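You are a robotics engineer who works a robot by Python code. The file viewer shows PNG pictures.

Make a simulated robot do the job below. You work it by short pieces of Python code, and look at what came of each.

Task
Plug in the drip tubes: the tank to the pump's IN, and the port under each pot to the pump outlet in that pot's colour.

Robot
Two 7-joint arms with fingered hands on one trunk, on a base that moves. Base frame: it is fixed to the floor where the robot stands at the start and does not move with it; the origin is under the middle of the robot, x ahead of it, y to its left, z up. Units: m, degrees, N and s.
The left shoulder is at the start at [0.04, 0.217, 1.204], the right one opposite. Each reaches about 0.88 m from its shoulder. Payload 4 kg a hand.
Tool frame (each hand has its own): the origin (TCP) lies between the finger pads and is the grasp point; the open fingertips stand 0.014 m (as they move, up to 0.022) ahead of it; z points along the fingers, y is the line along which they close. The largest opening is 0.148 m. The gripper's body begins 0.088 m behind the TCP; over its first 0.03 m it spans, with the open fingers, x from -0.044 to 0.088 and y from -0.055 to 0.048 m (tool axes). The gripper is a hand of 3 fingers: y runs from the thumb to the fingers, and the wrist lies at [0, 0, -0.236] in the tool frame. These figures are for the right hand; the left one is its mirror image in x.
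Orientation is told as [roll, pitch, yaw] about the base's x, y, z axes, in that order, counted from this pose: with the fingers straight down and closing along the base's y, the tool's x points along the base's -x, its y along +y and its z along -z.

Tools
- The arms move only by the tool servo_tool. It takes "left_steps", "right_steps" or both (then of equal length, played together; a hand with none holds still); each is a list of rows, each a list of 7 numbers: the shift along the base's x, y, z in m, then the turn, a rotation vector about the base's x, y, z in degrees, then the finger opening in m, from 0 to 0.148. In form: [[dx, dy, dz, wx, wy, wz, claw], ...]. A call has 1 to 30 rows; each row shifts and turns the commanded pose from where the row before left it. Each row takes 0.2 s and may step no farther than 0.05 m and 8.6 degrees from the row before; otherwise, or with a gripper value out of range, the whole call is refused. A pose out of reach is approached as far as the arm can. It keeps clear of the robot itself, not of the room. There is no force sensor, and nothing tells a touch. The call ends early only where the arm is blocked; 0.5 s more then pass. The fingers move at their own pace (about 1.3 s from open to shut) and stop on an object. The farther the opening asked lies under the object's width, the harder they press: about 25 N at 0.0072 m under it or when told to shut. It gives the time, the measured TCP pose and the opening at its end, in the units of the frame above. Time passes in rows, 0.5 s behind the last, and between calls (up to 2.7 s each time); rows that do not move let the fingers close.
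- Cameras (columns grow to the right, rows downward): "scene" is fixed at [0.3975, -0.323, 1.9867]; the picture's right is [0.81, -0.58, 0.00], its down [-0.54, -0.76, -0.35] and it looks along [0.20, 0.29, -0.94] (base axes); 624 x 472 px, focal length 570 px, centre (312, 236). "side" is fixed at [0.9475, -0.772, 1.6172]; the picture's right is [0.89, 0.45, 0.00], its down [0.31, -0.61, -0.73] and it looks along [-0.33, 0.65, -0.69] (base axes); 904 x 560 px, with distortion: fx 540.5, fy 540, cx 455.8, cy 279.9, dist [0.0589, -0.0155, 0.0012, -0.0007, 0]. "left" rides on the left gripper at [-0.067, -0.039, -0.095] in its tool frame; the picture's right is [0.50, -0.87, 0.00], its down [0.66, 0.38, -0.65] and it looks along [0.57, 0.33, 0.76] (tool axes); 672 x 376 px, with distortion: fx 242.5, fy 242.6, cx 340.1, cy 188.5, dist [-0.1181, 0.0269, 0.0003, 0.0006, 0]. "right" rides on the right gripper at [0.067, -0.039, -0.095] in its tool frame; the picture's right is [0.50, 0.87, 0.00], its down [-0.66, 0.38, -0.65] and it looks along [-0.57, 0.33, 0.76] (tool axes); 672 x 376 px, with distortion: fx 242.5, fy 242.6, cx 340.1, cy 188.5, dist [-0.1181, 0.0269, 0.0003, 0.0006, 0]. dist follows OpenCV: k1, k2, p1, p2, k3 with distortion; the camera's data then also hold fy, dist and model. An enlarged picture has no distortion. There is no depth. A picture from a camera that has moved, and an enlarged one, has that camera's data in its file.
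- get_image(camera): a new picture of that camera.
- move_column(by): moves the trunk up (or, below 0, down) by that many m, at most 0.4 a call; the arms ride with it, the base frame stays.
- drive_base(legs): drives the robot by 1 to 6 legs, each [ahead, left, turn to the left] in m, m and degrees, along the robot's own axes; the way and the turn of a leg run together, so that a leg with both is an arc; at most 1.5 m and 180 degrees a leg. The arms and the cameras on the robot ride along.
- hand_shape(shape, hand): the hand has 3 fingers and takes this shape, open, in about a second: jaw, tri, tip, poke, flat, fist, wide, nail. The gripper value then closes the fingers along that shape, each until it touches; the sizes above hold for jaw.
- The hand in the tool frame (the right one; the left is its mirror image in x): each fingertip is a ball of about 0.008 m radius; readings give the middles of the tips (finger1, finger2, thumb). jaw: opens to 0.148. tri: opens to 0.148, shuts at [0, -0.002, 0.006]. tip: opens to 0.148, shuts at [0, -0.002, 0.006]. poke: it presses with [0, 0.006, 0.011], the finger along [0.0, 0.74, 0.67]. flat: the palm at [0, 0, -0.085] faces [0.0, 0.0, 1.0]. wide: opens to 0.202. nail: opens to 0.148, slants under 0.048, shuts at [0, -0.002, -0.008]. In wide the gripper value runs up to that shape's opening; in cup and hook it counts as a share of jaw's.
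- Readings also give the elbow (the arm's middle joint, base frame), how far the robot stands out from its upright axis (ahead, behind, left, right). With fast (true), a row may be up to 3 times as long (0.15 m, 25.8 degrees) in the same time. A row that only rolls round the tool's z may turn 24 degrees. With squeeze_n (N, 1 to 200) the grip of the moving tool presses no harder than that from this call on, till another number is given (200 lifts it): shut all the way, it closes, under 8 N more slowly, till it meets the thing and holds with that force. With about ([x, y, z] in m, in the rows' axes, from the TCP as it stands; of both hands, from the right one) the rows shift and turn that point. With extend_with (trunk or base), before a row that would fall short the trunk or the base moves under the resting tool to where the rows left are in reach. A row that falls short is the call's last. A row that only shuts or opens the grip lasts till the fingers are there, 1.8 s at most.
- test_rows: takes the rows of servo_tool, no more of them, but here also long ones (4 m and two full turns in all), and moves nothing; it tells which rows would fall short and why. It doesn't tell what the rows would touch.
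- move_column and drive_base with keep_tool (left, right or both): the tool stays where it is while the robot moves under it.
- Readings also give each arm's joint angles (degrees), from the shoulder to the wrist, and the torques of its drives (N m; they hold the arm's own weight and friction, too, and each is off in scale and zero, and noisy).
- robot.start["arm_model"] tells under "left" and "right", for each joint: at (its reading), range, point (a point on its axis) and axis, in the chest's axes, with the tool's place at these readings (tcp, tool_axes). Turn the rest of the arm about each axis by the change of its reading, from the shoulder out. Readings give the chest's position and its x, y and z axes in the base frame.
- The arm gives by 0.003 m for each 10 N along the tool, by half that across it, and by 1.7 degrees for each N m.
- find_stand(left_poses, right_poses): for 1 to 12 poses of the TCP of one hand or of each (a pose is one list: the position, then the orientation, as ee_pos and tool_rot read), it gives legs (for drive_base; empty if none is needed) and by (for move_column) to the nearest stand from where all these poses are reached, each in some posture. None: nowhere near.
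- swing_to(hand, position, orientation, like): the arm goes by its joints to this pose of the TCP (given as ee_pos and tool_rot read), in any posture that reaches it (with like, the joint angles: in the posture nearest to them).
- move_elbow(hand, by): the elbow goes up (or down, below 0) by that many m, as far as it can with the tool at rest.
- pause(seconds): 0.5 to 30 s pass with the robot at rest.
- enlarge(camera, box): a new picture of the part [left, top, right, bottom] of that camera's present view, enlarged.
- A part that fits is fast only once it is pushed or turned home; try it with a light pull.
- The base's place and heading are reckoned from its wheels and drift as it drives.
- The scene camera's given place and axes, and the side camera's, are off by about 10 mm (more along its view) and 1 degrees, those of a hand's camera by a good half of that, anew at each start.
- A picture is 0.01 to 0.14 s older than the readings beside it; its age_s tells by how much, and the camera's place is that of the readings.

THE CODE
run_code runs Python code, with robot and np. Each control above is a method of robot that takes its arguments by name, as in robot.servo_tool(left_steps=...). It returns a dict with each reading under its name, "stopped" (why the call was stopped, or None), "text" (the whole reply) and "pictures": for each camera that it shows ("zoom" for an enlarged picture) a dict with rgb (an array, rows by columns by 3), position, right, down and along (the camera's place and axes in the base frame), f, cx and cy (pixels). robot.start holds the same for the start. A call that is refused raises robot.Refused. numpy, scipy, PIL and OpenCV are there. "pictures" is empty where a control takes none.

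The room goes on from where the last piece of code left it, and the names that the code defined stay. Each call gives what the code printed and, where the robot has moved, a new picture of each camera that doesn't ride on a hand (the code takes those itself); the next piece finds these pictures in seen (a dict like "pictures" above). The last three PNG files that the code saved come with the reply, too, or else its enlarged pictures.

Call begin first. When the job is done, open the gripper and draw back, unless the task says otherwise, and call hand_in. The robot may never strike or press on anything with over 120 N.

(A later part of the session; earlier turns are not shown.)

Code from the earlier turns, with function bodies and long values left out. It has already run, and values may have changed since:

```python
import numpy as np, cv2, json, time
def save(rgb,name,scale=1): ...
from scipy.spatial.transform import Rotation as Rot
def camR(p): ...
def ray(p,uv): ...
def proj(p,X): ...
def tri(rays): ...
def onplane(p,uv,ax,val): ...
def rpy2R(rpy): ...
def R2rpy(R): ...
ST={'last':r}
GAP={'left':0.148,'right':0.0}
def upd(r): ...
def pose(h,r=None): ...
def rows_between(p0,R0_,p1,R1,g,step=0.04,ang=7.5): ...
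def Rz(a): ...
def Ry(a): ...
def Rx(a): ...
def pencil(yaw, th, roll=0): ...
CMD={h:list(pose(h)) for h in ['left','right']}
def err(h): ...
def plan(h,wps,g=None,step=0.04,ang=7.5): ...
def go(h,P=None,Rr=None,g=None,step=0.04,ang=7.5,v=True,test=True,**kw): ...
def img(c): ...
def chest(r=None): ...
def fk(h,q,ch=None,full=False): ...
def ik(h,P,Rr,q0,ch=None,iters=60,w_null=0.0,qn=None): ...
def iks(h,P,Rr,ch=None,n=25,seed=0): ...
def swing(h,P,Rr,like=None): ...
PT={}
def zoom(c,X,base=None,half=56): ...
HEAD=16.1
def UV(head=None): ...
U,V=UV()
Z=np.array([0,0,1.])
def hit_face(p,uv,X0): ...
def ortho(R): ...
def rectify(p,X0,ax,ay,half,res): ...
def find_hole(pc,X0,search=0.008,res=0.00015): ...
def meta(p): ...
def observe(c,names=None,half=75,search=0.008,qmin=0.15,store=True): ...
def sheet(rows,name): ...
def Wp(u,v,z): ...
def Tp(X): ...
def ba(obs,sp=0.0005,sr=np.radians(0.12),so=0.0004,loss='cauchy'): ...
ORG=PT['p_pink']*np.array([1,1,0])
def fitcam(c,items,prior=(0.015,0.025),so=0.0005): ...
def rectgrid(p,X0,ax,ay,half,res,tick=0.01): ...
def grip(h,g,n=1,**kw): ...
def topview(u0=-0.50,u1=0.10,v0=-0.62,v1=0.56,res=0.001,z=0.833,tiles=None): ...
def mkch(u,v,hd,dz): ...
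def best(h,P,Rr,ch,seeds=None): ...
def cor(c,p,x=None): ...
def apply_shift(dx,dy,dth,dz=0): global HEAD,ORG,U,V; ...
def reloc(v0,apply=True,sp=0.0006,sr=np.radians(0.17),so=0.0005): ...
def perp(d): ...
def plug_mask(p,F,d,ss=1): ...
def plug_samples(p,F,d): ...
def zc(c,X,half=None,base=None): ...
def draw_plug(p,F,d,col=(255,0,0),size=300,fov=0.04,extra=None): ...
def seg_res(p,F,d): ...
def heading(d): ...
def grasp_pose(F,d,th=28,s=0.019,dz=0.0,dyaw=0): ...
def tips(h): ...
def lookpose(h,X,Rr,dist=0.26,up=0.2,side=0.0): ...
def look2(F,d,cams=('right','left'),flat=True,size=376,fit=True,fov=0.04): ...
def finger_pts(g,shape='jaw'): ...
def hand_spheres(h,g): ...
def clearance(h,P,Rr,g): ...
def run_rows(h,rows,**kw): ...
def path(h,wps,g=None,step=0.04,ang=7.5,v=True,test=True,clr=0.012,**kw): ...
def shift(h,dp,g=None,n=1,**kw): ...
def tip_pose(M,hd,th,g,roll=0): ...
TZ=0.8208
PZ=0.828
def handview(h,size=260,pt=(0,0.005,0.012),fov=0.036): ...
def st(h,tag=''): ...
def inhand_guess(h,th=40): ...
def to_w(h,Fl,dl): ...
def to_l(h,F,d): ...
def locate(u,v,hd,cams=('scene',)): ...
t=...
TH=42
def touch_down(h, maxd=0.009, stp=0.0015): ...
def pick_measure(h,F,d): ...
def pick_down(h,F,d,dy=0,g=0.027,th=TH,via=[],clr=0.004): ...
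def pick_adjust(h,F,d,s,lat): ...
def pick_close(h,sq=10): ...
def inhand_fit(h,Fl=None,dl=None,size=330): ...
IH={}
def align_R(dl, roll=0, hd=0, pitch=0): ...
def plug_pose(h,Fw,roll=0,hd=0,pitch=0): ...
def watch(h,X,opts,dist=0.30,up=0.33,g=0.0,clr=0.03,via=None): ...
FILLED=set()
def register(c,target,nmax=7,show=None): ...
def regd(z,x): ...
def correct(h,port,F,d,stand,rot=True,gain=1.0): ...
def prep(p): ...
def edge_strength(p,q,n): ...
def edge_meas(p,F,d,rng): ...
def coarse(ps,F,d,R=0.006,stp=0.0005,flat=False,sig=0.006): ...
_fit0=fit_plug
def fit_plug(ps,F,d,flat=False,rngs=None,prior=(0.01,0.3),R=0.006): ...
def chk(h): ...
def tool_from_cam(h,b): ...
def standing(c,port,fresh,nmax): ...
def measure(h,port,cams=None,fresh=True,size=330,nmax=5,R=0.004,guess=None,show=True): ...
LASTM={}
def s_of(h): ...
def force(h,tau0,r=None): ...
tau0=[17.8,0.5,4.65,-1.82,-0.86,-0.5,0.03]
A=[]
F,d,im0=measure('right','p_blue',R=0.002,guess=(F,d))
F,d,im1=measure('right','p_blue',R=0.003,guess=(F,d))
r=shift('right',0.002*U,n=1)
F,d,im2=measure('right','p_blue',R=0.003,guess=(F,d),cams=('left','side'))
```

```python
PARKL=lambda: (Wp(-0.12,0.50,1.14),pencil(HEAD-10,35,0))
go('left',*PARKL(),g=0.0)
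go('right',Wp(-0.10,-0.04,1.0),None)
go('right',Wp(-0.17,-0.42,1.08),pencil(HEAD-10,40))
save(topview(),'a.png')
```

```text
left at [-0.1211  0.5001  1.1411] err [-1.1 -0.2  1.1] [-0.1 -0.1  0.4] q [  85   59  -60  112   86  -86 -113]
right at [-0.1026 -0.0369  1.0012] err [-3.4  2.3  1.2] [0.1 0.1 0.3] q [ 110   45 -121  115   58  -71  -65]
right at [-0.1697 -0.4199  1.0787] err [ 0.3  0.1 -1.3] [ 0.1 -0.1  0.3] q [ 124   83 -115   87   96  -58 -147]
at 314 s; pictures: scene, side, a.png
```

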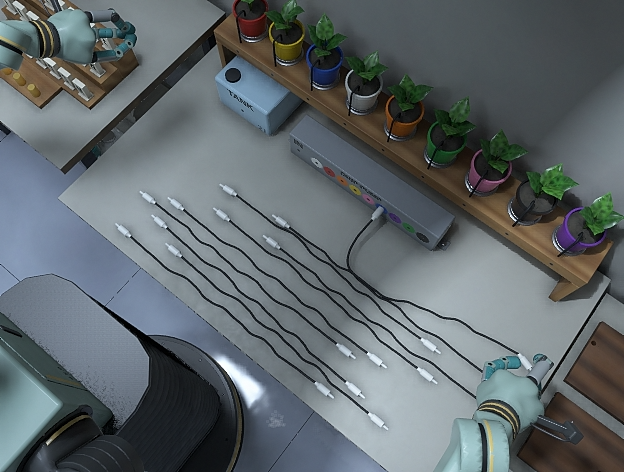

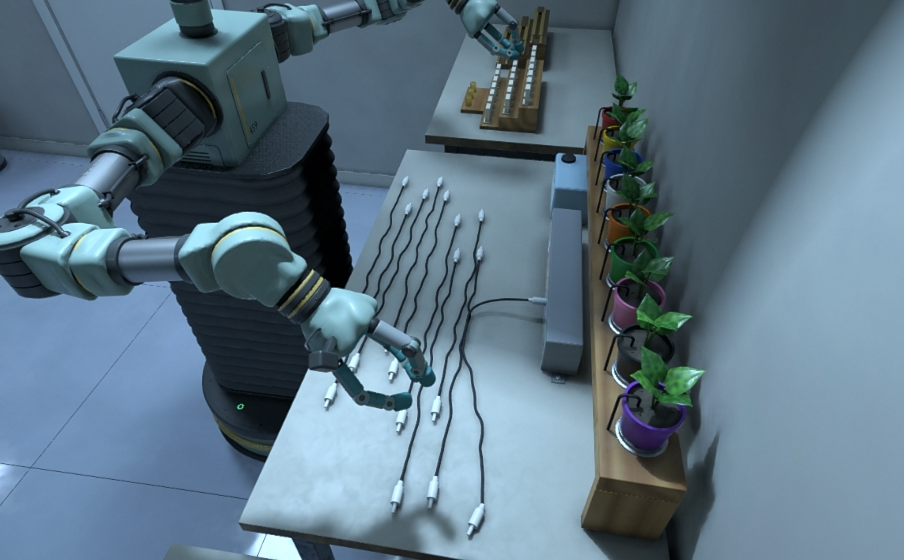

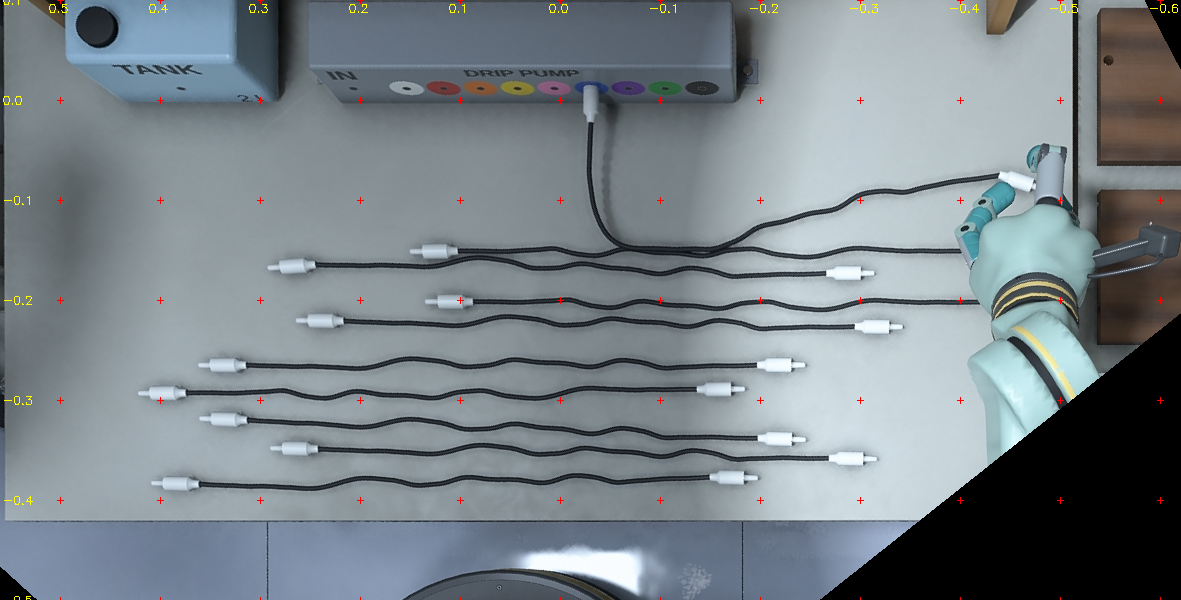

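```python
def nudge(h,F,d,dist,via=[],g=0.04,dz=0.0055):
    n=np.cross(Z,d)*np.sign(dist)
    P,Rr=tip_pose(np.r_[(F-0.017*d)[:2],TZ+0.008+dz],heading(d),TH,g)
    path(h,via+[(P+0.05*Z,Rr)],g=g,clr=0.004,v=False)
    go(h,P,Rr,clr=0.002,step=0.015); st(h)
    shift(h,(abs(dist)+0.010)*n,n=6); shift(h,-0.006*n); shift(h,0.04*Z,n=2)
    return F+abs(dist)*n
F,d,im=locate(-0.151,0.137,90)
Fn=nudge('right',F,d,-0.025,via=[(Wp(-0.14,-0.05,1.02),pencil(HEAD+40,42))])
go('right',Wp(-0.12,-0.02,1.0),pencil(HEAD+60,42))
t=Tp(Fn); F,d,im2=locate(t[0],t[1],82); save(np.hstack([im,im2]),'a.png')
```

```text
plug [-0.1494  0.1372  0.828 ] hd 90.6 [0.49]
TEST FAIL right hand would fall short: row 17 (row 17: joint 6, 7 at its end (1 is at the shoulder); short by 0.02 m and 5.0 degrees; another posture of the arm reaches the last pose; with extend_with the robot looks for a place from which the rows are in reach)
Traceback (most recent call last):
  File "code57", line 10, in <module>
    Fn=nudge('right',F,d,-0.025,via=[(Wp(-0.14,-0.05,1.02),pencil(HEAD+40,42))])
  File "code57", line 5, in nudge
    path(h,via+[(P+0.05*Z,Rr)],g=g,clr=0.004,v=False)
    ~~~~^^^^^^^^^^^^^^^^^^^^^^^^^^^^^^^^^^^^^^^^^^^^^
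  File "code29", line 46, in path
    print('TEST FAIL',t['text'].split('\n')[0]); raise RuntimeError('unreachable')
                                                 ^^^^^^^^^^^^^^^^^^^^^^^^^^^^^^^^^
RuntimeError: unreachable
at 314 s; pictures: scene, side, 867_zoom.png
```

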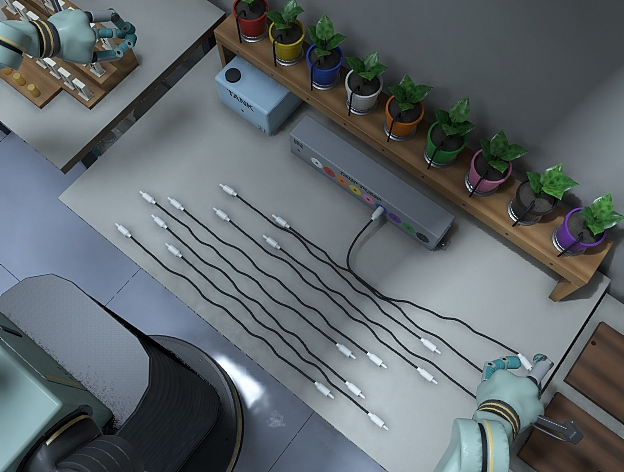

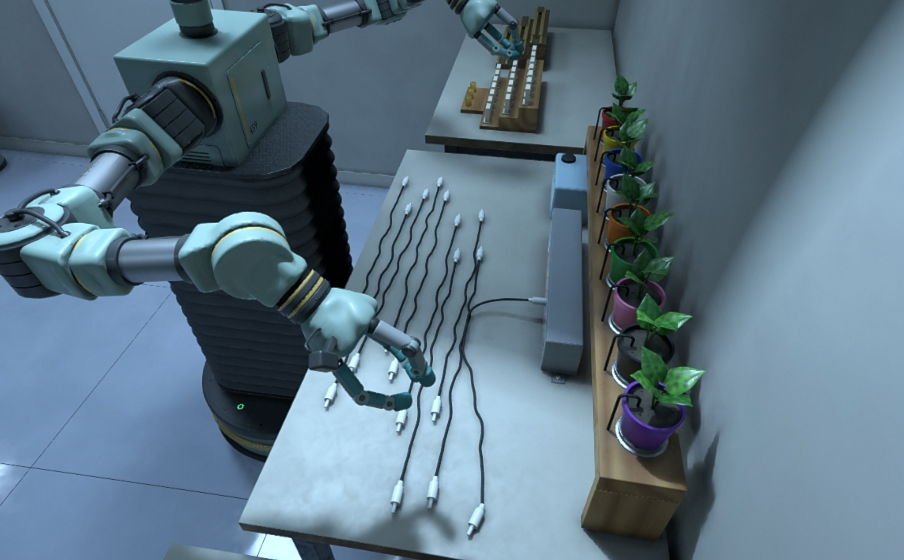

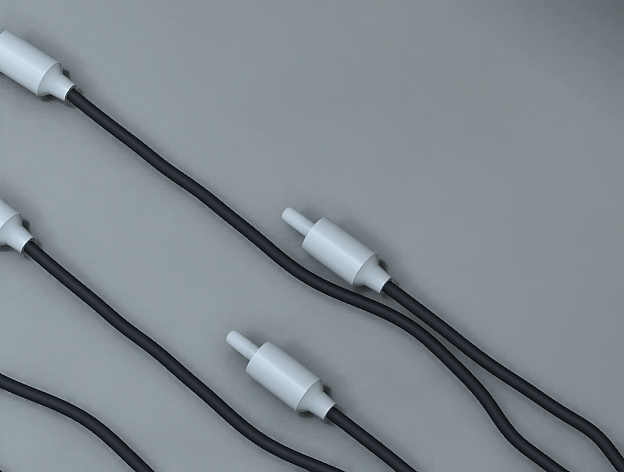

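```python
def feasible(h,wps,g=None,clr=0.004):
    rows=plan(h,wps,g); p,R=CMD[h]
    for q in rows:
        p=p+np.array(q[:3]); R=Rot.from_rotvec(q[3:6],degrees=True).as_matrix()@R
        if clearance(h,p,R,q[6])[0]<clr: return False,'clr'
    t=robot.test_rows(**{h+'_steps':rows if len(rows)<=30 else plan(h,wps,g,1,90)})['text'].split('\n')[0]
    return 'every row is in reach' in t,t[:130]
def hd_of(R): return heading(R[:,2])
def th_of(R): return -np.degrees(np.arcsin(R[2,2]))
def smart(h,P,Rr,then=[],g=None,zmin=0.93,clr=0.004,ths=(25,None,12,55,70),**kw):
    p0,R0_=CMD[h]; h0=hd_of(R0_); dh=(hd_of(Rr)-h0+180)%360-180; msgs=[]
    for th in ths:
        if th is None: via=[]
        else:
            via=[]
            for t in (0.35,0.7):
                q=p0+t*(P-p0); q[2]=max(q[2],zmin); via.append((q,pencil(h0+t*dh,th)))
        ok,m=feasible(h,via+[(P,Rr)]+then,g,clr)
        if ok: return path(h,via+[(P,Rr)],g=g,clr=clr,test=False,**kw)
        msgs.append((th,m))
    print(msgs); raise RuntimeError('no way')
def nudge(h,F,d,dist,g=0.04,dz=0.0055):
    n=np.cross(Z,d)*np.sign(dist)
    P,Rr=tip_pose(np.r_[(F-0.017*d)[:2],TZ+0.008+dz],heading(d),TH,g)
    smart(h,P+0.06*Z,Rr,then=[(P,Rr),(P+(abs(dist)+0.01)*n,Rr)],g=g,clr=0.002)
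    go(h,P,Rr,clr=0.002,step=0.015,v=False); st(h)
    shift(h,(abs(dist)+0.010)*n,n=6); shift(h,-0.006*n); shift(h,0.04*Z,n=2)
    return F+abs(dist)*n
go('right',Wp(-0.14,-0.1,1.0),pencil(HEAD+10,30))
Fn=nudge('right',F,d,-0.025)
shift('right',-0.08*d+0.04*Z,n=3)
t=Tp(Fn); F,d,im2=locate(t[0],t[1],82); save(im2,'a.png')
```

```text
right at [-0.1412 -0.0957  1.0006] err [-2.4  3.7  0.6] [ 0.1 -0.2  0.1] q [ 105   66 -118  123   39  -52  -85]
right at [-0.1501  0.1288  0.9103] err [-1.9  3.3  1.6] [ 0.1 -0.1  0.2] q [ 101   28 -132   74  -21   51 -109]
 gap 0.0408 [[23.9, 13.8, 5.8], [-24.7, 13.6, 6.3], [0.1, -27.6, 5.9]] z [0.8363 0.8362 0.8671] err [-1.8  3.2  1.8]
plug [-0.1283  0.1341  0.828 ] hd 81.0 [0.45]
at 327 s; pictures: scene, side, a.png
```

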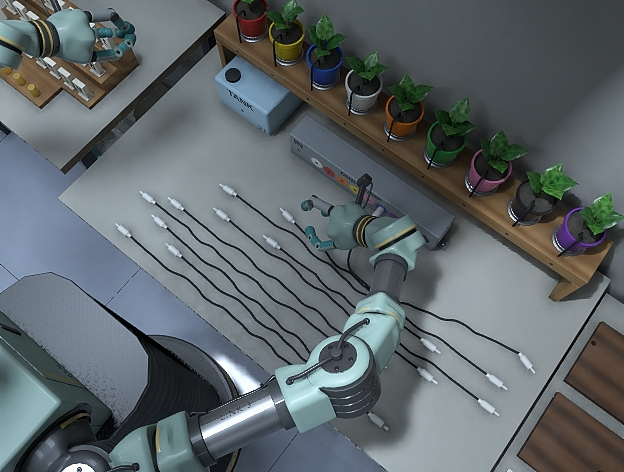

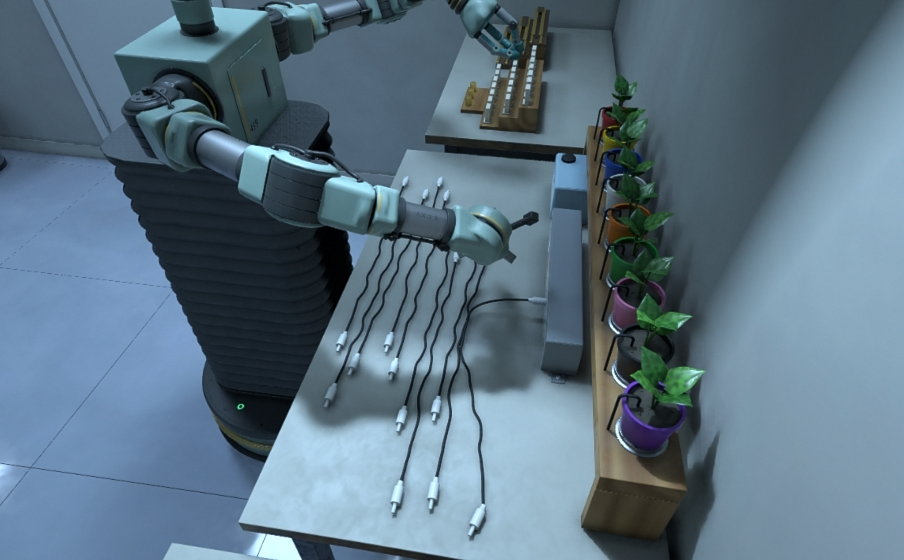

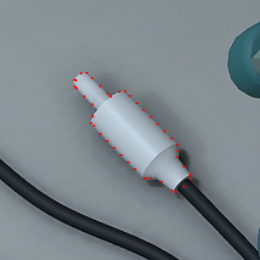

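```python
SG=0.0225
def pick_down(h,F,d,dy=0,g=0.027,th=None,clr=0.003):
    P,Rr=tip_pose(np.r_[(F-SG*d)[:2],TZ+0.008],heading(d)+dy,th or TH,g)
    smart(h,P+0.05*Z,Rr,then=[(P+0.005*Z,Rr)],g=g,clr=min(clr,0.002),v=False)
    e=err(h)[0]/1000; e[2]=0
    go(h,P+0.005*Z-0.7*e,Rr,clr=min(clr,0.002),step=0.015)
    shift(h,-0.002*Z)
    print('ez',np.round(touch_down(h),1))
    return pick_measure(h,F,d)
def pick_measure(h,F,d):
    zt=tips(h)[:2,2].min(); F=np.r_[F[:2],min(zt-0.0007,PZ+0.002)]
    z=zc(h,F-0.012*d,90)
    F,d,q=fit_plug([z],F,d,flat=True,prior=(0.003,0.1),R=0.005)
    M=tips(h)[:2].mean(0); s=(F-M)@d; lat=(F-M)@np.cross(Z,d); R=pose(h)[1]
    dy=(heading(d)-heading(R[:,2])+180)%360-180
    print('s %.1f lat %.1f dyaw %.1f q %s tipz %s'%(s*1000,lat*1000,dy,q,tips(h)[:2,2].round(4)))
    return F,d,s,lat,draw_plug(z,F,d,size=280,fov=0.036)
def pick_adjust(h,F,d,s,lat):
    dp=(s-0.0215)*d+lat*np.cross(Z,d)
    if np.linalg.norm(dp)>0.0018:
        dp*=0.8
        run_rows(h,[[0,0,0.004,0,0,0,GAP[h]],list(map(float,np.r_[dp,0,0,0,GAP[h]])),[0,0,0,0,0,0,GAP[h]],[0,0,-0.004,0,0,0,GAP[h]]])
        return pick_measure(h,F,d)
    return F,d,s,lat,None
def pick_close(h,sq=10):
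    shift(h,-0.0014*Z,g=0.021,squeeze_n=sq)
    shift(h,-0.001*Z,g=0.013,squeeze_n=sq); upd(robot.pause(seconds=0.5)); st(h,'shut')
    shift(h,0.012*Z,n=4); shift(h,0.02*Z,n=2); st(h,'up')
def inhand_fit(h,th=39,dy=0,size=280):
    Fl,dl=inhand_guess(h,th); dl=dl+np.array([-np.radians(dy)*0.5,0,0]); dl/=np.linalg.norm(dl)
    b=cor(h,img(h)); p,R=tool_from_cam(h,b); F,d=p+R@Fl,R@dl; z=zc(h,F-0.008*d,90,b)
    F,d,q=fit_plug([z],F,d,prior=(0.001,0.06),R=0.004); Fl,dl=R.T@(F-p),R.T@d; IH[h]=(Fl,dl)
    print('inhand',(Fl*1000).round(1),'yaw %.1f th %.1f'%(np.degrees(np.arcsin(dl[0])),np.degrees(np.arctan2(-dl[1],dl[2]))),q,'s',s_of(h))
    return draw_plug(z,F,d,size=size,fov=0.036),q[0]
def pick(h,F,d,dy=0,**kw):
    F,d,s,lat,im=pick_down(h,F,d,dy,**kw); ims=[im]
    F,d,s,lat,im=pick_adjust(h,F,d,s,lat); ims+=[im] if im is not None else []
    pick_close(h); im,q=inhand_fit(h,(kw.get('th') or TH)-3,-dy); ims.append(im); save(np.hstack(ims),'a.png')
    return ST['last'][h+'_finger_gap']>0.0145 and q>0.25
print(pick('right',F,d,dy=3))
```

```text
right at [-0.1306  0.1147  0.8445] err [-1.4  1.5 -1.3] [ 0.1 -0.1  0.1] q [  89   31 -122   69  -30   46 -102]
ez [1.1 1.8 2.1 3.1]
s 21.5 lat -0.5 dyaw -3.5 q [0.43] tipz [0.8298 0.8295]
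shut gap 0.0154 [[13.1, 3.7, 4.7], [-12.6, 2.0, 3.5], [-0.2, -8.8, 2.7]] z [0.83   0.8321 0.8406] err [-1.2  1.8  0.5]
up gap 0.0138 [[13.1, 7.5, 6.4], [-13.1, 6.8, 5.6], [0.5, -15.0, 5.4]] z [0.8587 0.8597 0.8761] err [-0.5  1.6  1.1]
inhand [ 0.1 -5.4 19.9] yaw -0.4 th 44.7 [0.49] s [18.8 18.6  3.6]
False
at 339 s; pictures: scene, side, a.png
```

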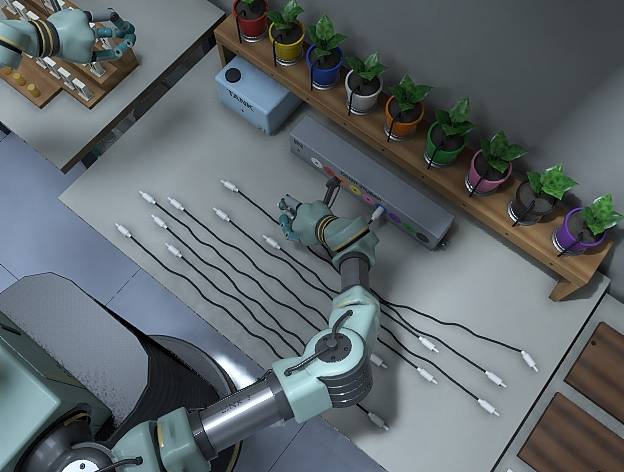

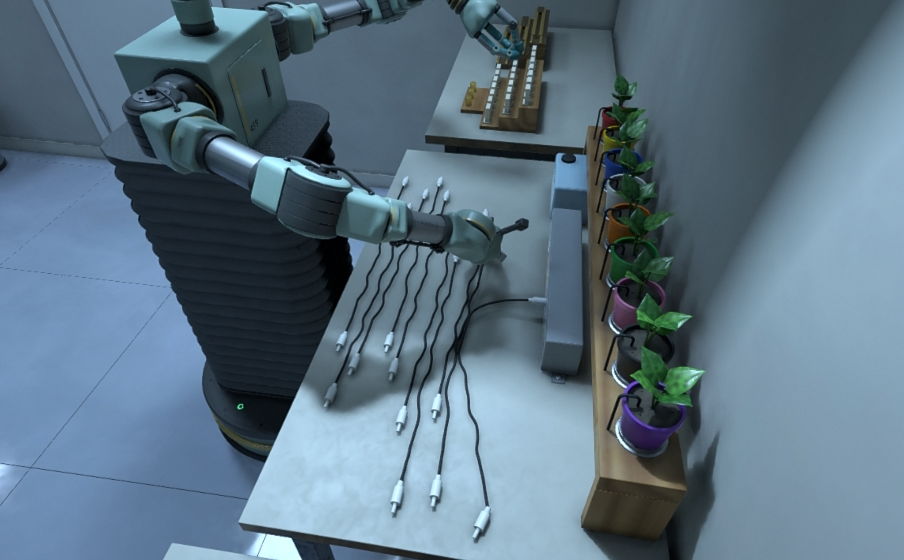

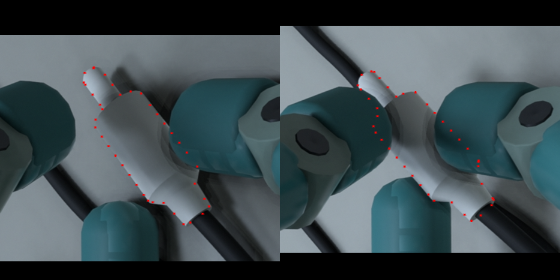

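```python
grip('right',0.009,squeeze_n=10); upd(robot.pause(seconds=0.6)); st('right')
im,q=inhand_fit('right',39); p,R=pose('right')
z=zc('side',p); z2=zc('scene',p); save(np.hstack([cv2.resize(im,(376,376)),img('right')['rgb']]),'a.png')
```

```text
gap 0.0121 [[11.8, 3.8, 5.2], [-11.7, 2.8, 5.5], [-0.1, -7.2, 1.8]] z [0.8622 0.8627 0.8727] err [-0.5  1.5  1.1]
inhand [-0.  -8.4 20.3] yaw -2.0 th 42.2 [0.44] s [19.8 18.1 14.5]
at 341 s; pictures: scene, side, a.png
```

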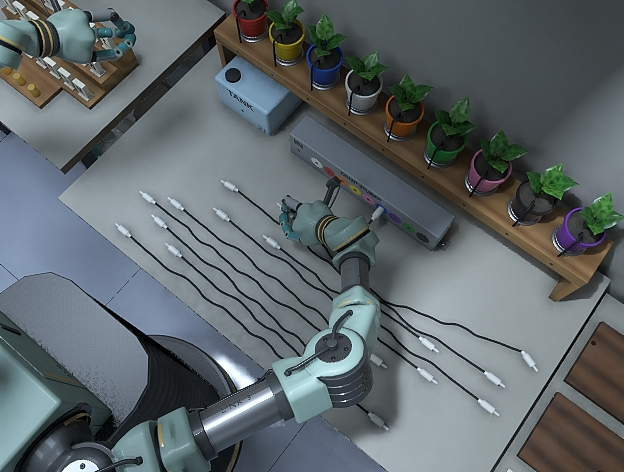

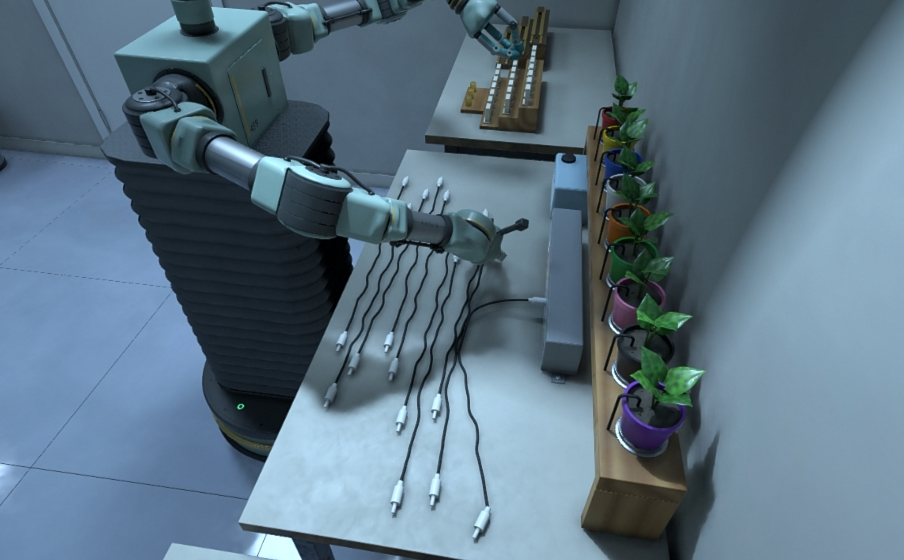

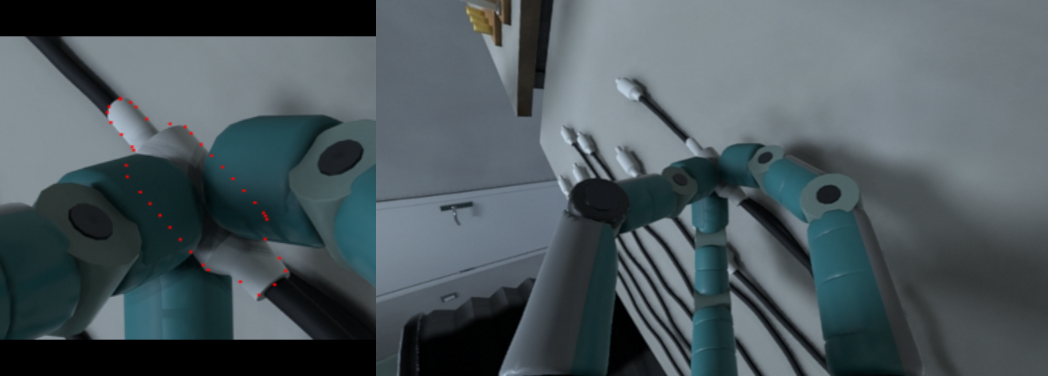

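```python
def carry(h,port,via=[],roll=0,zmin=0.91,**kw):
    P,Rr=plug_pose(h,PT[port]-0.04*U+0.025*Z,roll); P2,_=plug_pose(h,PT[port]-0.021*U,roll)
    if via: path(h,via,step=0.025,ang=5,clr=0.004,v=False)
    smart(h,P,Rr,then=[(P2,Rr)],zmin=zmin,step=0.025,ang=5,v=False,ths=kw.pop('ths',(None,30,20,55)),**kw)
    e=err(h)[0]/1000
    go(h,P2-0.7*e,Rr,clr=0.002,step=0.012); st(h)
def align(h,port,cams=None,n=6,stand=0.0025):
    ims=[]
    for i in range(n):
        F,d,im=measure(h,port,cams,R=0.005 if i==0 else 0.003,size=260); ims.append(im); off=LASTM['off']; q=LASTM['q']
        if sorted(q)[-2]<0.2 or (i and np.hypot(off[1],off[2])>3): save(np.vstack(ims[-2:]),'a.png'); raise RuntimeError('doubtful fit')
        if np.hypot(off[1],off[2])<0.5 and off[0]>-4 and np.linalg.norm(np.cross(d,U))<0.04: break
        correct(h,port,F,d,stand)
    else: save(np.vstack(ims[-2:]),'a.png'); raise RuntimeError('not aligned')
    return F,d,im
p,R=CMD['right']
carry('right','p_yellow',via=[(p+0.03*Z,R)])
watch('left',PT['p_yellow'],[(-55,15,40),(-45,15,40),(-40,20,25)],dist=0.38)
F,d,im=align('right','p_yellow'); save(im,'a.png')
```

```text
right at [-0.0426  0.0364  0.8679] err [-1.8  0.  -0.6] [-0.1  0.1 -0.1] q [  96   26 -125   92   52  -60  -62]
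 gap 0.0121 [[11.6, 3.1, 3.7], [-10.5, 3.9, 5.6], [-0.2, -6.6, 1.8]] z [0.8631 0.8612 0.8716] err [-1.8  0.  -0.6]
try -55 15 40 [-0.145  0.217  0.972] cam [-0.187  0.259  0.206] 0.107 otherhand
left at [-0.1482  0.2131  0.9711] err [-2.  -4.3 -0.4] [-0.  -0.2  0.1] q [  59   39  -74  114   18  -34 -154]
right reg [-1.   0.5 -0.2] [-0.02  0.04  0.3 ] {'p_yellow': 0.04, 'p_pink': 0.03, 'p_white': 0.01}
left reg [-0.4 -0.3 -1.1] [-0.07  0.1  -0.02] {'p_yellow': 0.12, 'p_orange': 0.07, 'p_pink': 0.07, 'p_red': 0.01, 'p_white': 0.03}
>> tip [-8.38  0.29 -2.09] yaw -1.1 pitch 2.0 [0.32 0.3  0.43] IH [-0.4 -8.  21. ] [-0.02 -0.69  0.72] hand-cmd [-2.3  1.  -1.8]
right reg [ 0.2  0.7 -2.2] [-0.13  0.13  0.16] {'p_yellow': 0.04, 'p_pink': 0.04, 'p_white': 0.03, 's_orange': 0.05, 's_white': 0.04}
left reg [-1.3 -0.2 -1. ] [-0.14  0.15 -0.15] {'p_yellow': 0.13, 'p_orange': 0.16, 'p_red': 0.07, 'p_white': 0.09}
>> tip [-2.54  1.01  0.75] yaw 2.1 pitch 3.5 [0.28 0.37 0.39] IH [-0.9 -8.1 21.6] [-0.05 -0.74  0.67] hand-cmd [-2.7  0.9 -1.5]
right reg [-1.2  2.1 -1.9] [-0.1   0.01  0.17] {'p_yellow': 0.04, 'p_pink': 0.07, 'p_white': 0.01, 's_orange': 0.03, 's_white': 0.02}
left reg [-1.3  0.2 -0.8] [-0.14  0.13 -0.2 ] {'p_yellow': 0.12, 'p_orange': 0.15, 'p_red': 0.05, 'p_white': 0.06}
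>> tip [-2.56  0.79  1.69] yaw 1.4 pitch 1.7 [0.3 0.3 0.4] IH [-1.2 -8.7 21.4] [-0.07 -0.75  0.65] hand-cmd [-3.2  1.  -0.9]
right reg [-1.9  1.7 -2. ] [0.06 0.01 0.19] {'p_yellow': 0.16, 'p_pink': 0.11, 'p_white': 0.05, 's_orange': 0.02, 's_white': 0.01}
left reg [-1.4 -0.9 -1. ] [-0.11  0.16 -0.06] {'p_orange': 0.02, 'p_red': 0.02, 'p_white': 0.01}
>> tip [-1.72  0.32  0.47] yaw -0.1 pitch 0.9 [0.3  0.32 0.41] IH [-1.5 -8.9 21.4] [-0.07 -0.77  0.64] hand-cmd [-2.5  1.2 -0.7]
right reg [-1.2  0.4 -0.8] [ 0.08 -0.04  0.04] {'p_yellow': 0.05, 'p_pink': 0.05, 'p_white': 0.03, 's_orange': 0.04, 's_white': 0.02}
left reg [-1.4 -0.7 -1. ] [-0.13  0.16 -0.09] {'p_yellow': 0.02, 'p_orange': 0.04, 'p_red': 0.02, 'p_white': 0.02}
>> tip [-2.72 -0.26  0.28] yaw -0.5 pitch 0.3 [0.25 0.29 0.42] IH [-1.4 -9.  21.2] [-0.07 -0.77  0.64] hand-cmd [-2.7  1.1 -0.8]
at 353 s; pictures: scene, side, a.png
```

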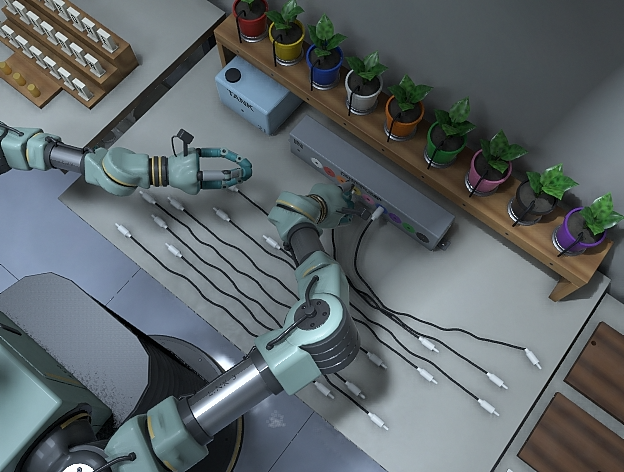

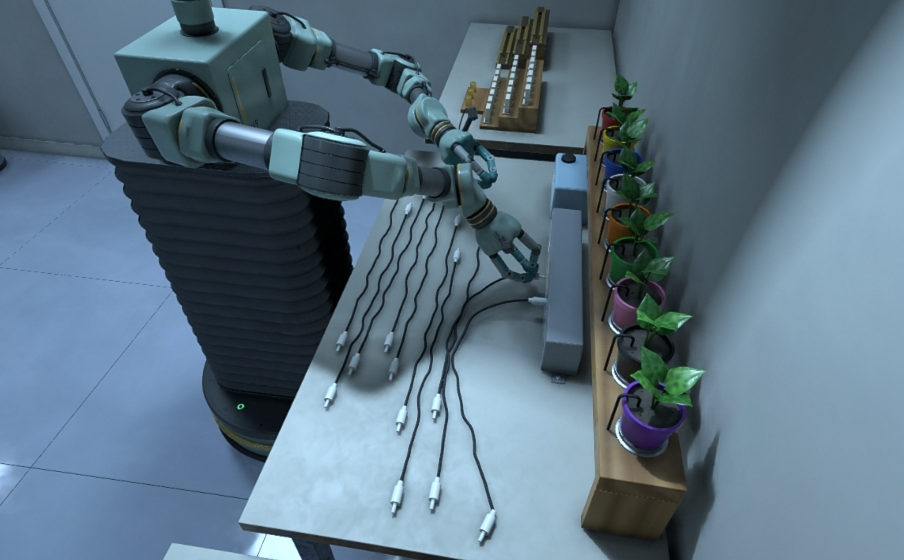

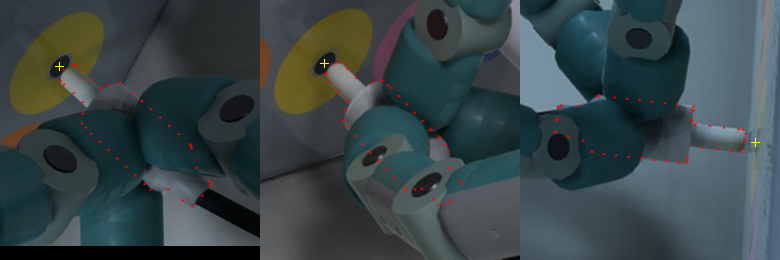

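```python
IHG=(np.array([0,-0.008,0.0200]),np.array([0,-0.6,0.8]))
def start_pin(h,port,F,d,cams=None):
    tau0=ST['last'][h+'_joint torques']; off=LASTM['off']
    shift(h,(0.0042-off[0]/1000)*U-0.7*(off[1]*V+off[2]*Z)/1000,n=4); f=force(h,tau0)
    F,d,im=measure(h,port,cams,R=0.004,size=260); off=LASTM['off']; print('force',f)
    if off[0]<1.8 or np.hypot(off[1],off[2])>1.1: save(im,'a.png'); raise RuntimeError('pin not in')
    for i in range(3):
        shift(h,min(0.006,(0.012-off[0]/1000))*U,n=3); f=force(h,tau0); print('force',f)
        F,d,im=measure(h,port,cams,R=0.004,size=260); off=LASTM['off']
        if off[0]>9.3 or f[0]>9: break
    return F,d,im,tau0,f
def regrip(h,port,F,d,f,cams=None,roll=0):
    if f[0]>3: shift(h,-min(0.004,0.0005*f[0])*U)
    grip(h,0.027)
    x,b=register(h,port,4); p,Rt=tool_from_cam(h,regd(b,x))
    Rn=align_R(IHG[1],roll); Pn=F-Rn@IHG[0]
    rows=rows_between(p,Rt,Pn,Rn,0.027,0.006,4); run_rows(h,rows+[[0,0,0,0,0,0,0.027]])
    grip(h,0.013,squeeze_n=12); upd(robot.pause(seconds=0.5)); st(h,'regrip'); IH[h]=IHG
    F,d,im=measure(h,port,cams,R=0.003,size=260,guess=(F,d)); print('s',s_of(h))
    return F,d,im
def push_home(h,port,F,d,cams=None,fmax=15):
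    tau0=ST['last'][h+'_joint torques']; tot=0; dep0=LASTM['off'][0]; last=dep0
    stp=(14.1-dep0)/1000+0.005
    for i in range(6):
        shift(h,stp*U,n=max(2,int(stp/0.002))); tot+=stp; f=force(h,tau0); print('force',f)
        F,d,im=measure(h,port,cams,R=0.003,size=260,guess=(F+0.5*(14.1-last)/1000*U,d)); dep=LASTM['off'][0]
        if dep>13.7 and f[0]>9: break
        if f[0]>fmax: break
        last=dep; stp=0.0025
    print('s',s_of(h))
    return F,d,im,tau0,tot-(dep-dep0)/1000
def pull_release(h,port,F,d,tau0,pre,cams=None):
    shift(h,-(min(pre,0.010)+0.001)*U,n=4); f=force(h,tau0)
    for i in range(3):
        if f[0]<-3: break
        shift(h,-0.0012*U); f=force(h,tau0)
    print('pull force',f); F,d,im=measure(h,port,cams,R=0.002,size=260,guess=(F,d)); dep=LASTM['off'][0]
    shift(h,0.002*U)
    if dep<13.6: save(im,'a.png'); raise RuntimeError('came out')
    grip(h,0.026); FILLED.add(port)
    shift(h,-0.012*U+0.016*Z,n=3); shift(h,-0.016*U+0.035*Z,n=2)
    F,d,im=measure(h,port,cams,R=0.002,size=260,guess=(F,d)); DONE[port]=LASTM['off'].round(2)
    return im
DONE={}
def finish(h,port,F,d,cams=None,roll=0):
    ims=[]
    try:
        F,d,im,tau0,f=start_pin(h,port,F,d,cams); ims.append(im)
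        F,d,im=regrip(h,port,F,d,f,cams,roll)
        F,d,im,tau0,pre=push_home(h,port,F,d,cams); ims.append(im); STATE.update(F=F,d=d,tau0=tau0,pre=pre)
        if LASTM['off'][0]<13.7: raise RuntimeError('not home')
        ims.append(pull_release(h,port,F,d,tau0,pre,cams))
    finally:
        if ims: save(np.vstack(ims),'b.png')
STATE={}
_register=register
import io,contextlib
def register(c,target,nmax=7,show=None):
    s=io.StringIO()
    with contextlib.redirect_stdout(s): x,b=_register(c,target,nmax,show)
    t=s.getvalue()
    if 'no holes' in t or t.count(':')<2: print(t.strip())
    return x,b
finish('right','p_yellow',F,d)
```

```text
>> tip [ 3.17 -0.54  0.39] yaw -2.4 pitch 0.3 [0.18 0.16 0.41] IH [-0.9 -9.  21.3] [-0.03 -0.77  0.64] hand-cmd [-3.7  1.6 -0.4]
force [ 2.   0.8 -0.5]
force [ 4.4  0.4 -1.1]
>> tip [ 5.15 -3.59 -2.39] yaw -5.8 pitch 0.8 [0.12 0.13 0.12] IH [ 1.2 -4.9 21.2] [ 0.03 -0.78  0.63] hand-cmd [-4.3  1.3 -0.7]
force [ 4.8  0.3 -1.5]
>> tip [ 7.5  -4.47 -5.5 ] yaw -8.7 pitch -1.8 [0.14 0.17 0.09] IH [ 1.8 -0.4 20.9] [ 0.08 -0.75  0.66] hand-cmd [-4.2  1.4 -0.5]
force [ 5.7  0.6 -1.8]
>> tip [ 8.17 -3.52 -6.47] yaw -6.9 pitch -1.4 [0.14 0.26 0.09] IH [ 1.6  3.2 18.7] [ 0.04 -0.75  0.66] hand-cmd [-3.9  1.4 -1. ]
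regrip gap 0.018 [[11.5, 6.1, 4.8], [-12.2, 7.2, 4.9], [-0.6, -14.8, 4.6]] z [0.8574 0.8563 0.8742] err [-2.5  0.   1.4]
>> tip [ 4.45 -3.59 -5.11] yaw -4.7 pitch 0.0 [0.14 0.25 0.17] IH [ 0.4 -1.5 14.9] [ 0.08 -0.59  0.8 ] hand-cmd [-3.1  1.7 -0. ]
s [11.7 14.2  0.4]
force [17.6  2.  -3.7]
>> tip [ 4.5  -2.29 -5.94] yaw -1.2 pitch -2.4 [0.18 0.24 0.22] IH [0.4 3.8 9. ] [ 0.02 -0.57  0.82] hand-cmd [-9.8  2.3  0.5]
s [ 5.6  6.4 -2.8]
Traceback (most recent call last):
  File "code62", line 65, in <module>
    finish('right','p_yellow',F,d)
    ~~~~~~^^^^^^^^^^^^^^^^^^^^^^^^
  File "code62", line 52, in finish
    if LASTM['off'][0]<13.7: raise RuntimeError('not home')
                             ^^^^^^^^^^^^^^^^^^^^^^^^^^^^^^
RuntimeError: not home
at 366 s; pictures: scene, side, b.png
```

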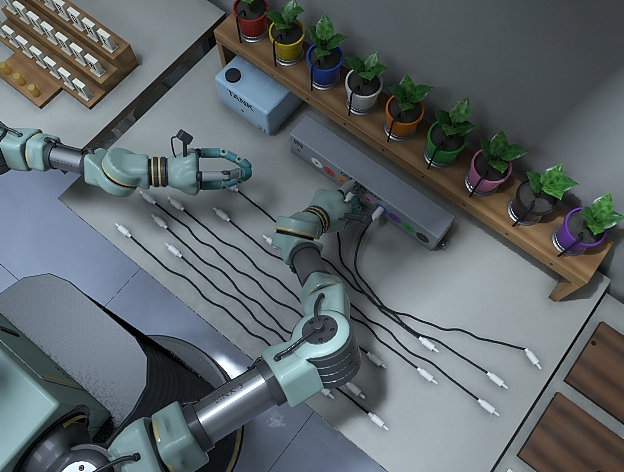

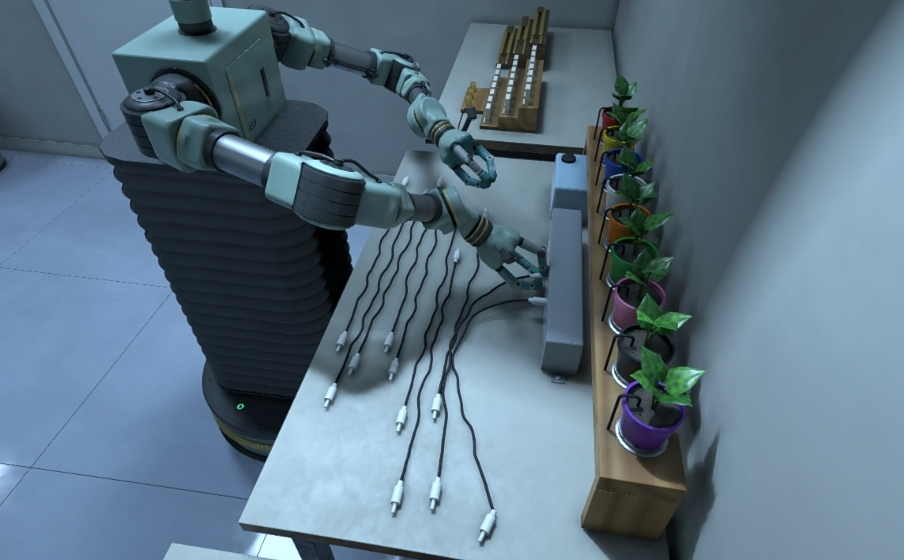

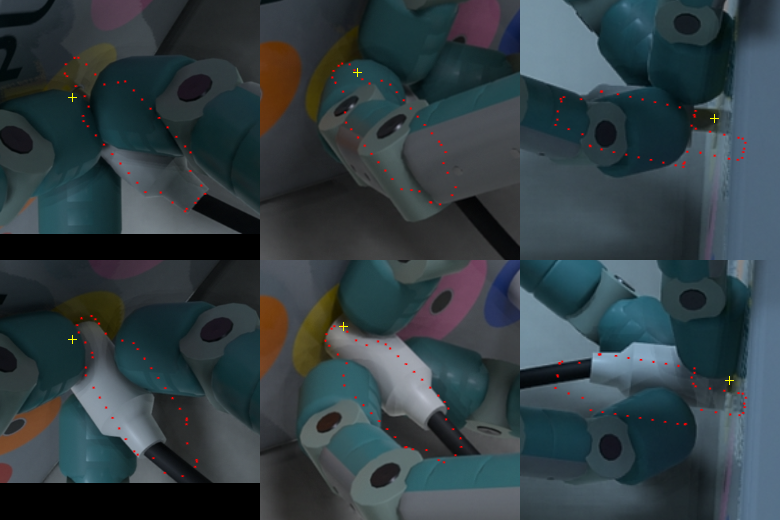

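```python
def score(p,F,d):
    prep(p); pts,uv,n=plug_samples(p,F,d)
    if len(pts)==0: return 0
    return np.mean([np.clip(edge_strength(p,uv+o*n,n)/0.1,0,1).mean() for o in(-1,0,1)])
def seat_guess(zs,port,deps=np.arange(0,15.1,1.0)):
    best=(-1,)
    for dep in deps:
        for yw,pt in [(0,0),(3,0),(-3,0),(0,3),(0,-3),(0,6)]:
            d=Rz(HEAD+yw)@Ry(-pt)@np.array([1.,0,0]); F=PT[port]+(dep/1000-0.0139)*d; s=sum(score(z,F,d) for z in zs)
            if s>best[0]: best=(s,F,d)
    return best[1],best[2]
def measure(h,port,cams=None,fresh=True,size=330,nmax=5,R=0.004,guess=None,seat=None):
    o='left' if h=='right' else 'right'; cams=cams or (h,o,'side'); zs=[]
    x,b=register(h,port,nmax); p,Rt=tool_from_cam(h,regd(b,x)); F,d=p+Rt@IH[h][0],Rt@IH[h][1]
    if guess is not None: F,d=guess
    if seat is not None: F,d=PT[port]-0.004*U,U
    for c in cams:
        if c==h: zs.append(regd(zc(c,F-0.006*d-x[:3],110,b),x))
        elif c==o: xo,bo=standing(c,port,fresh,nmax); zs.append(regd(zc(c,F-0.003*d-xo[:3],56,bo),xo))
        else: zs.append(zc(c,F))
    if seat is not None: F,d=seat_guess(zs,port,np.arange(seat[0],seat[1]+0.01,0.7)); F,d,q=_fit0(zs,F,d,rngs=(0.0008,0.0005,0.0004),prior=(0.0005,0.03))
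    else: F,d,q=fit_plug(zs,F,d,prior=(0.003,0.1),R=R)
    IH[h]=(Rt.T@(F-p),Rt.T@d)
    off=(Tp(F+0.0139*d)-Tp(PT[port]))*1000; dt=Tp(ORG+d); LASTM.update(off=off,q=q,p=p,zs=zs)
    print('>> tip',off.round(1),'yaw %.1f pitch %.1f'%(np.degrees(np.arctan2(dt[1],dt[0])),np.degrees(np.arcsin(dt[2]))),q,'IH',(IH[h][0]*1000).round(1),IH[h][1].round(2))
    return F,d,np.hstack([draw_plug(z,F,d,size=size,fov=0.033,extra=[PT[port]]) for z in zs])
shift('right',-0.006*U,n=3); grip('right',0.027)
t0=time.time(); F,d,im=measure('right','p_yellow',seat=(0,14.7)); print(time.time()-t0); save(im,'a.png')
```

```text
>> tip [12.6 -0.2 -0.2] yaw 0.8 pitch 2.2 [0.45 0.39 0.2 ] IH [-1.2 -7.  12.3] [-0.01 -0.63  0.78]
18.887521743774414
at 368 s; pictures: scene, side, a.png
```

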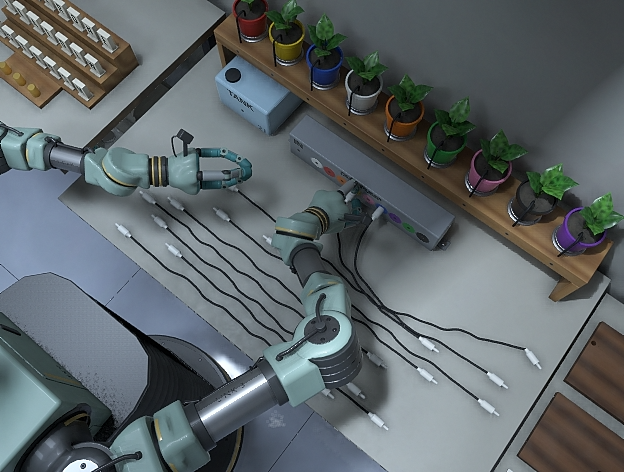

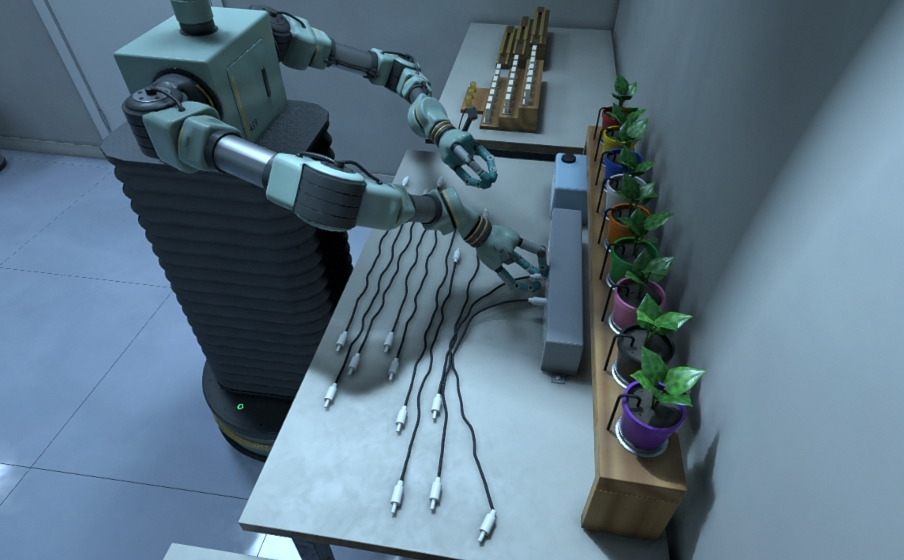

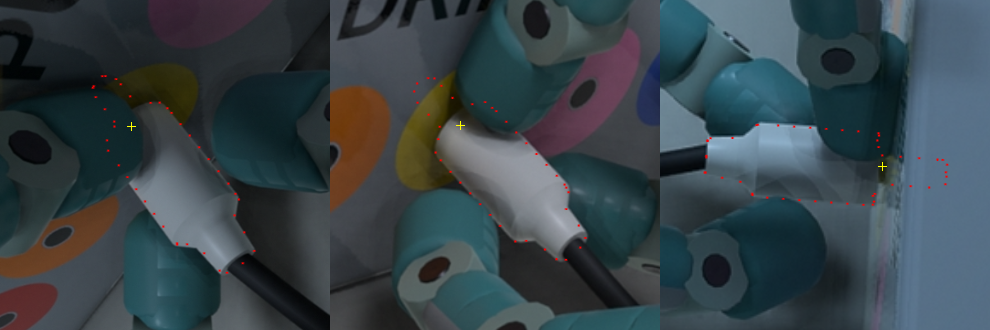

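```python
def chkq(im,lim=0.2):
    off=LASTM['off']
    if sorted(LASTM['q'])[-1]<lim or np.hypot(off[1],off[2])>1.6: save(im,'a.png'); raise RuntimeError('doubtful fit')
def start_pin(h,port,F,d,cams=None):
    tau0=ST['last'][h+'_joint torques']; off=LASTM['off']
    shift(h,(0.0042-off[0]/1000)*U-0.7*((off[1]+0.2)*V+(off[2]+0.2)*Z)/1000,n=4); f=force(h,tau0)
    F,d,im=measure(h,port,cams,R=0.003,size=260); off=LASTM['off']; print('force',f)
    if off[0]<1.8 or np.hypot(off[1],off[2])>1.2: save(im,'a.png'); raise RuntimeError('pin not in')
    for i in range(2):
        shift(h,min(0.007,(0.013-off[0]/1000))*U,n=3); f=force(h,tau0); print('force',f)
        F,d,im=measure(h,port,cams,size=260,seat=(off[0]-1,min(14.7,off[0]+8))); off=LASTM['off']; chkq(im)
        if off[0]>8.0 or f[0]>8: break
    return F,d,im,tau0,f
def regrip(h,port,F,d,f,cams=None,roll=0):
    dep=LASTM['off'][0]
    if f[0]>3: shift(h,-min(0.004,0.0005*f[0])*U)
    if GAP[h]<0.02: grip(h,0.027)
    F,d,im=measure(h,port,cams,size=260,seat=(max(0,dep-4),min(14.7,dep+4))); chkq(im,0.3); dep=LASTM['off'][0]
    Rt=pose(h)[1]; p=LASTM['p']
    Rn=align_R(IHG[1],roll); Pn=F-Rn@IHG[0]
    rows=rows_between(p,Rt,Pn,Rn,0.027,0.006,4); run_rows(h,rows+[[0,0,0,0,0,0,0.027]])
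    grip(h,0.013,squeeze_n=12); upd(robot.pause(seconds=0.5)); st(h,'regrip')
    F,d,im=measure(h,port,cams,size=260,seat=(max(0,dep-2.1),min(14.7,dep+2.1))); print('s',s_of(h)); chkq(im)
    return F,d,im
def push_home(h,port,F,d,cams=None,fmax=15):
    tau0=ST['last'][h+'_joint torques']; tot=0; dep0=LASTM['off'][0]; last=dep0
    stp=(14.1-dep0)/1000+0.006
    for i in range(6):
        shift(h,stp*U,n=max(2,int(stp/0.002))); tot+=stp; f=force(h,tau0); print('force',f)
        F,d,im=measure(h,port,cams,size=260,seat=(last-0.7,14.8)); dep=LASTM['off'][0]; chkq(im)
        if dep>13.7 and f[0]>9: break
        if f[0]>fmax: break
        last=dep; stp=0.0025
    print('s',s_of(h))
    return F,d,im,tau0,tot-(dep-dep0)/1000
def pull_release(h,port,F,d,tau0,pre,cams=None):
    shift(h,-min(pre,0.010)*U,n=4); f=force(h,tau0)
    for i in range(3):
        if f[0]<-3: break
        shift(h,-0.0012*U); f=force(h,tau0)
    print('pull force',f); F,d,im=measure(h,port,cams,size=260,seat=(10,14.8)); dep=LASTM['off'][0]
    shift(h,0.0015*U)
    if dep<13.6: save(im,'a.png'); raise RuntimeError('came out')
    grip(h,0.026); FILLED.add(port)
    shift(h,-0.012*U+0.016*Z,n=3); shift(h,-0.016*U+0.035*Z,n=2)
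    F,d,im=measure(h,port,cams,size=260,seat=(10,14.8)); DONE[port]=LASTM['off'].round(2)
    return im
def finish(h,port,F,d,cams=None,roll=0,started=False):
    ims=[]; f=np.zeros(3)
    try:
        if not started: F,d,im,tau0,f=start_pin(h,port,F,d,cams); ims.append(im)
        F,d,im=regrip(h,port,F,d,f,cams,roll)
        F,d,im,tau0,pre=push_home(h,port,F,d,cams); ims.append(im); STATE.update(F=F,d=d,tau0=tau0,pre=pre)
        if LASTM['off'][0]<13.7: raise RuntimeError('not home')
        ims.append(pull_release(h,port,F,d,tau0,pre,cams))
    finally:
        if ims: save(np.vstack(ims),'b.png')
finish('right','p_yellow',F,d,started=True)
```

```text
>> tip [12.6 -0.2 -0.2] yaw 0.8 pitch 2.2 [0.44 0.38 0.19] IH [-1.2 -7.  12.4] [-0.01 -0.63  0.78]
regrip gap 0.0182 [[11.8, 5.7, 3.8], [-12.9, 4.5, 4.9], [0.0, -10.5, 2.2]] z [0.8611 0.8615 0.8751] err [-2.8  0.   0.5]
>> tip [12.9 -0.1 -0.4] yaw 0.9 pitch -2.7 [0.31 0.24 0.28] IH [-0.9 -6.6 19.2] [-0.01 -0.55  0.83]
s [19.8 17.9 12. ]
force [ 9.7  0.8 -1.6]
>> tip [13.9 -0.3 -0.4] yaw -0.2 pitch -2.4 [0.23 0.27 0.26] IH [-0.5 -5.3 18. ] [ 0.01 -0.56  0.83]
s [17.9 18.2 10.9]
pull force [-4.2  0.2  0.3]
>> tip [14.1 -0.2 -0.3] yaw -0.1 pitch -2.1 [0.3  0.26 0.2 ] IH [-0.6 -6.2 18.9] [ 0.   -0.57  0.82]
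>> tip [14.  -0.2  0.3] yaw 0.5 pitch -0.7 [0.21 0.32 0.53] IH [-0.  16.4 72.2] [-0.01 -0.58  0.81]
at 379 s; pictures: scene, side, b.png
```

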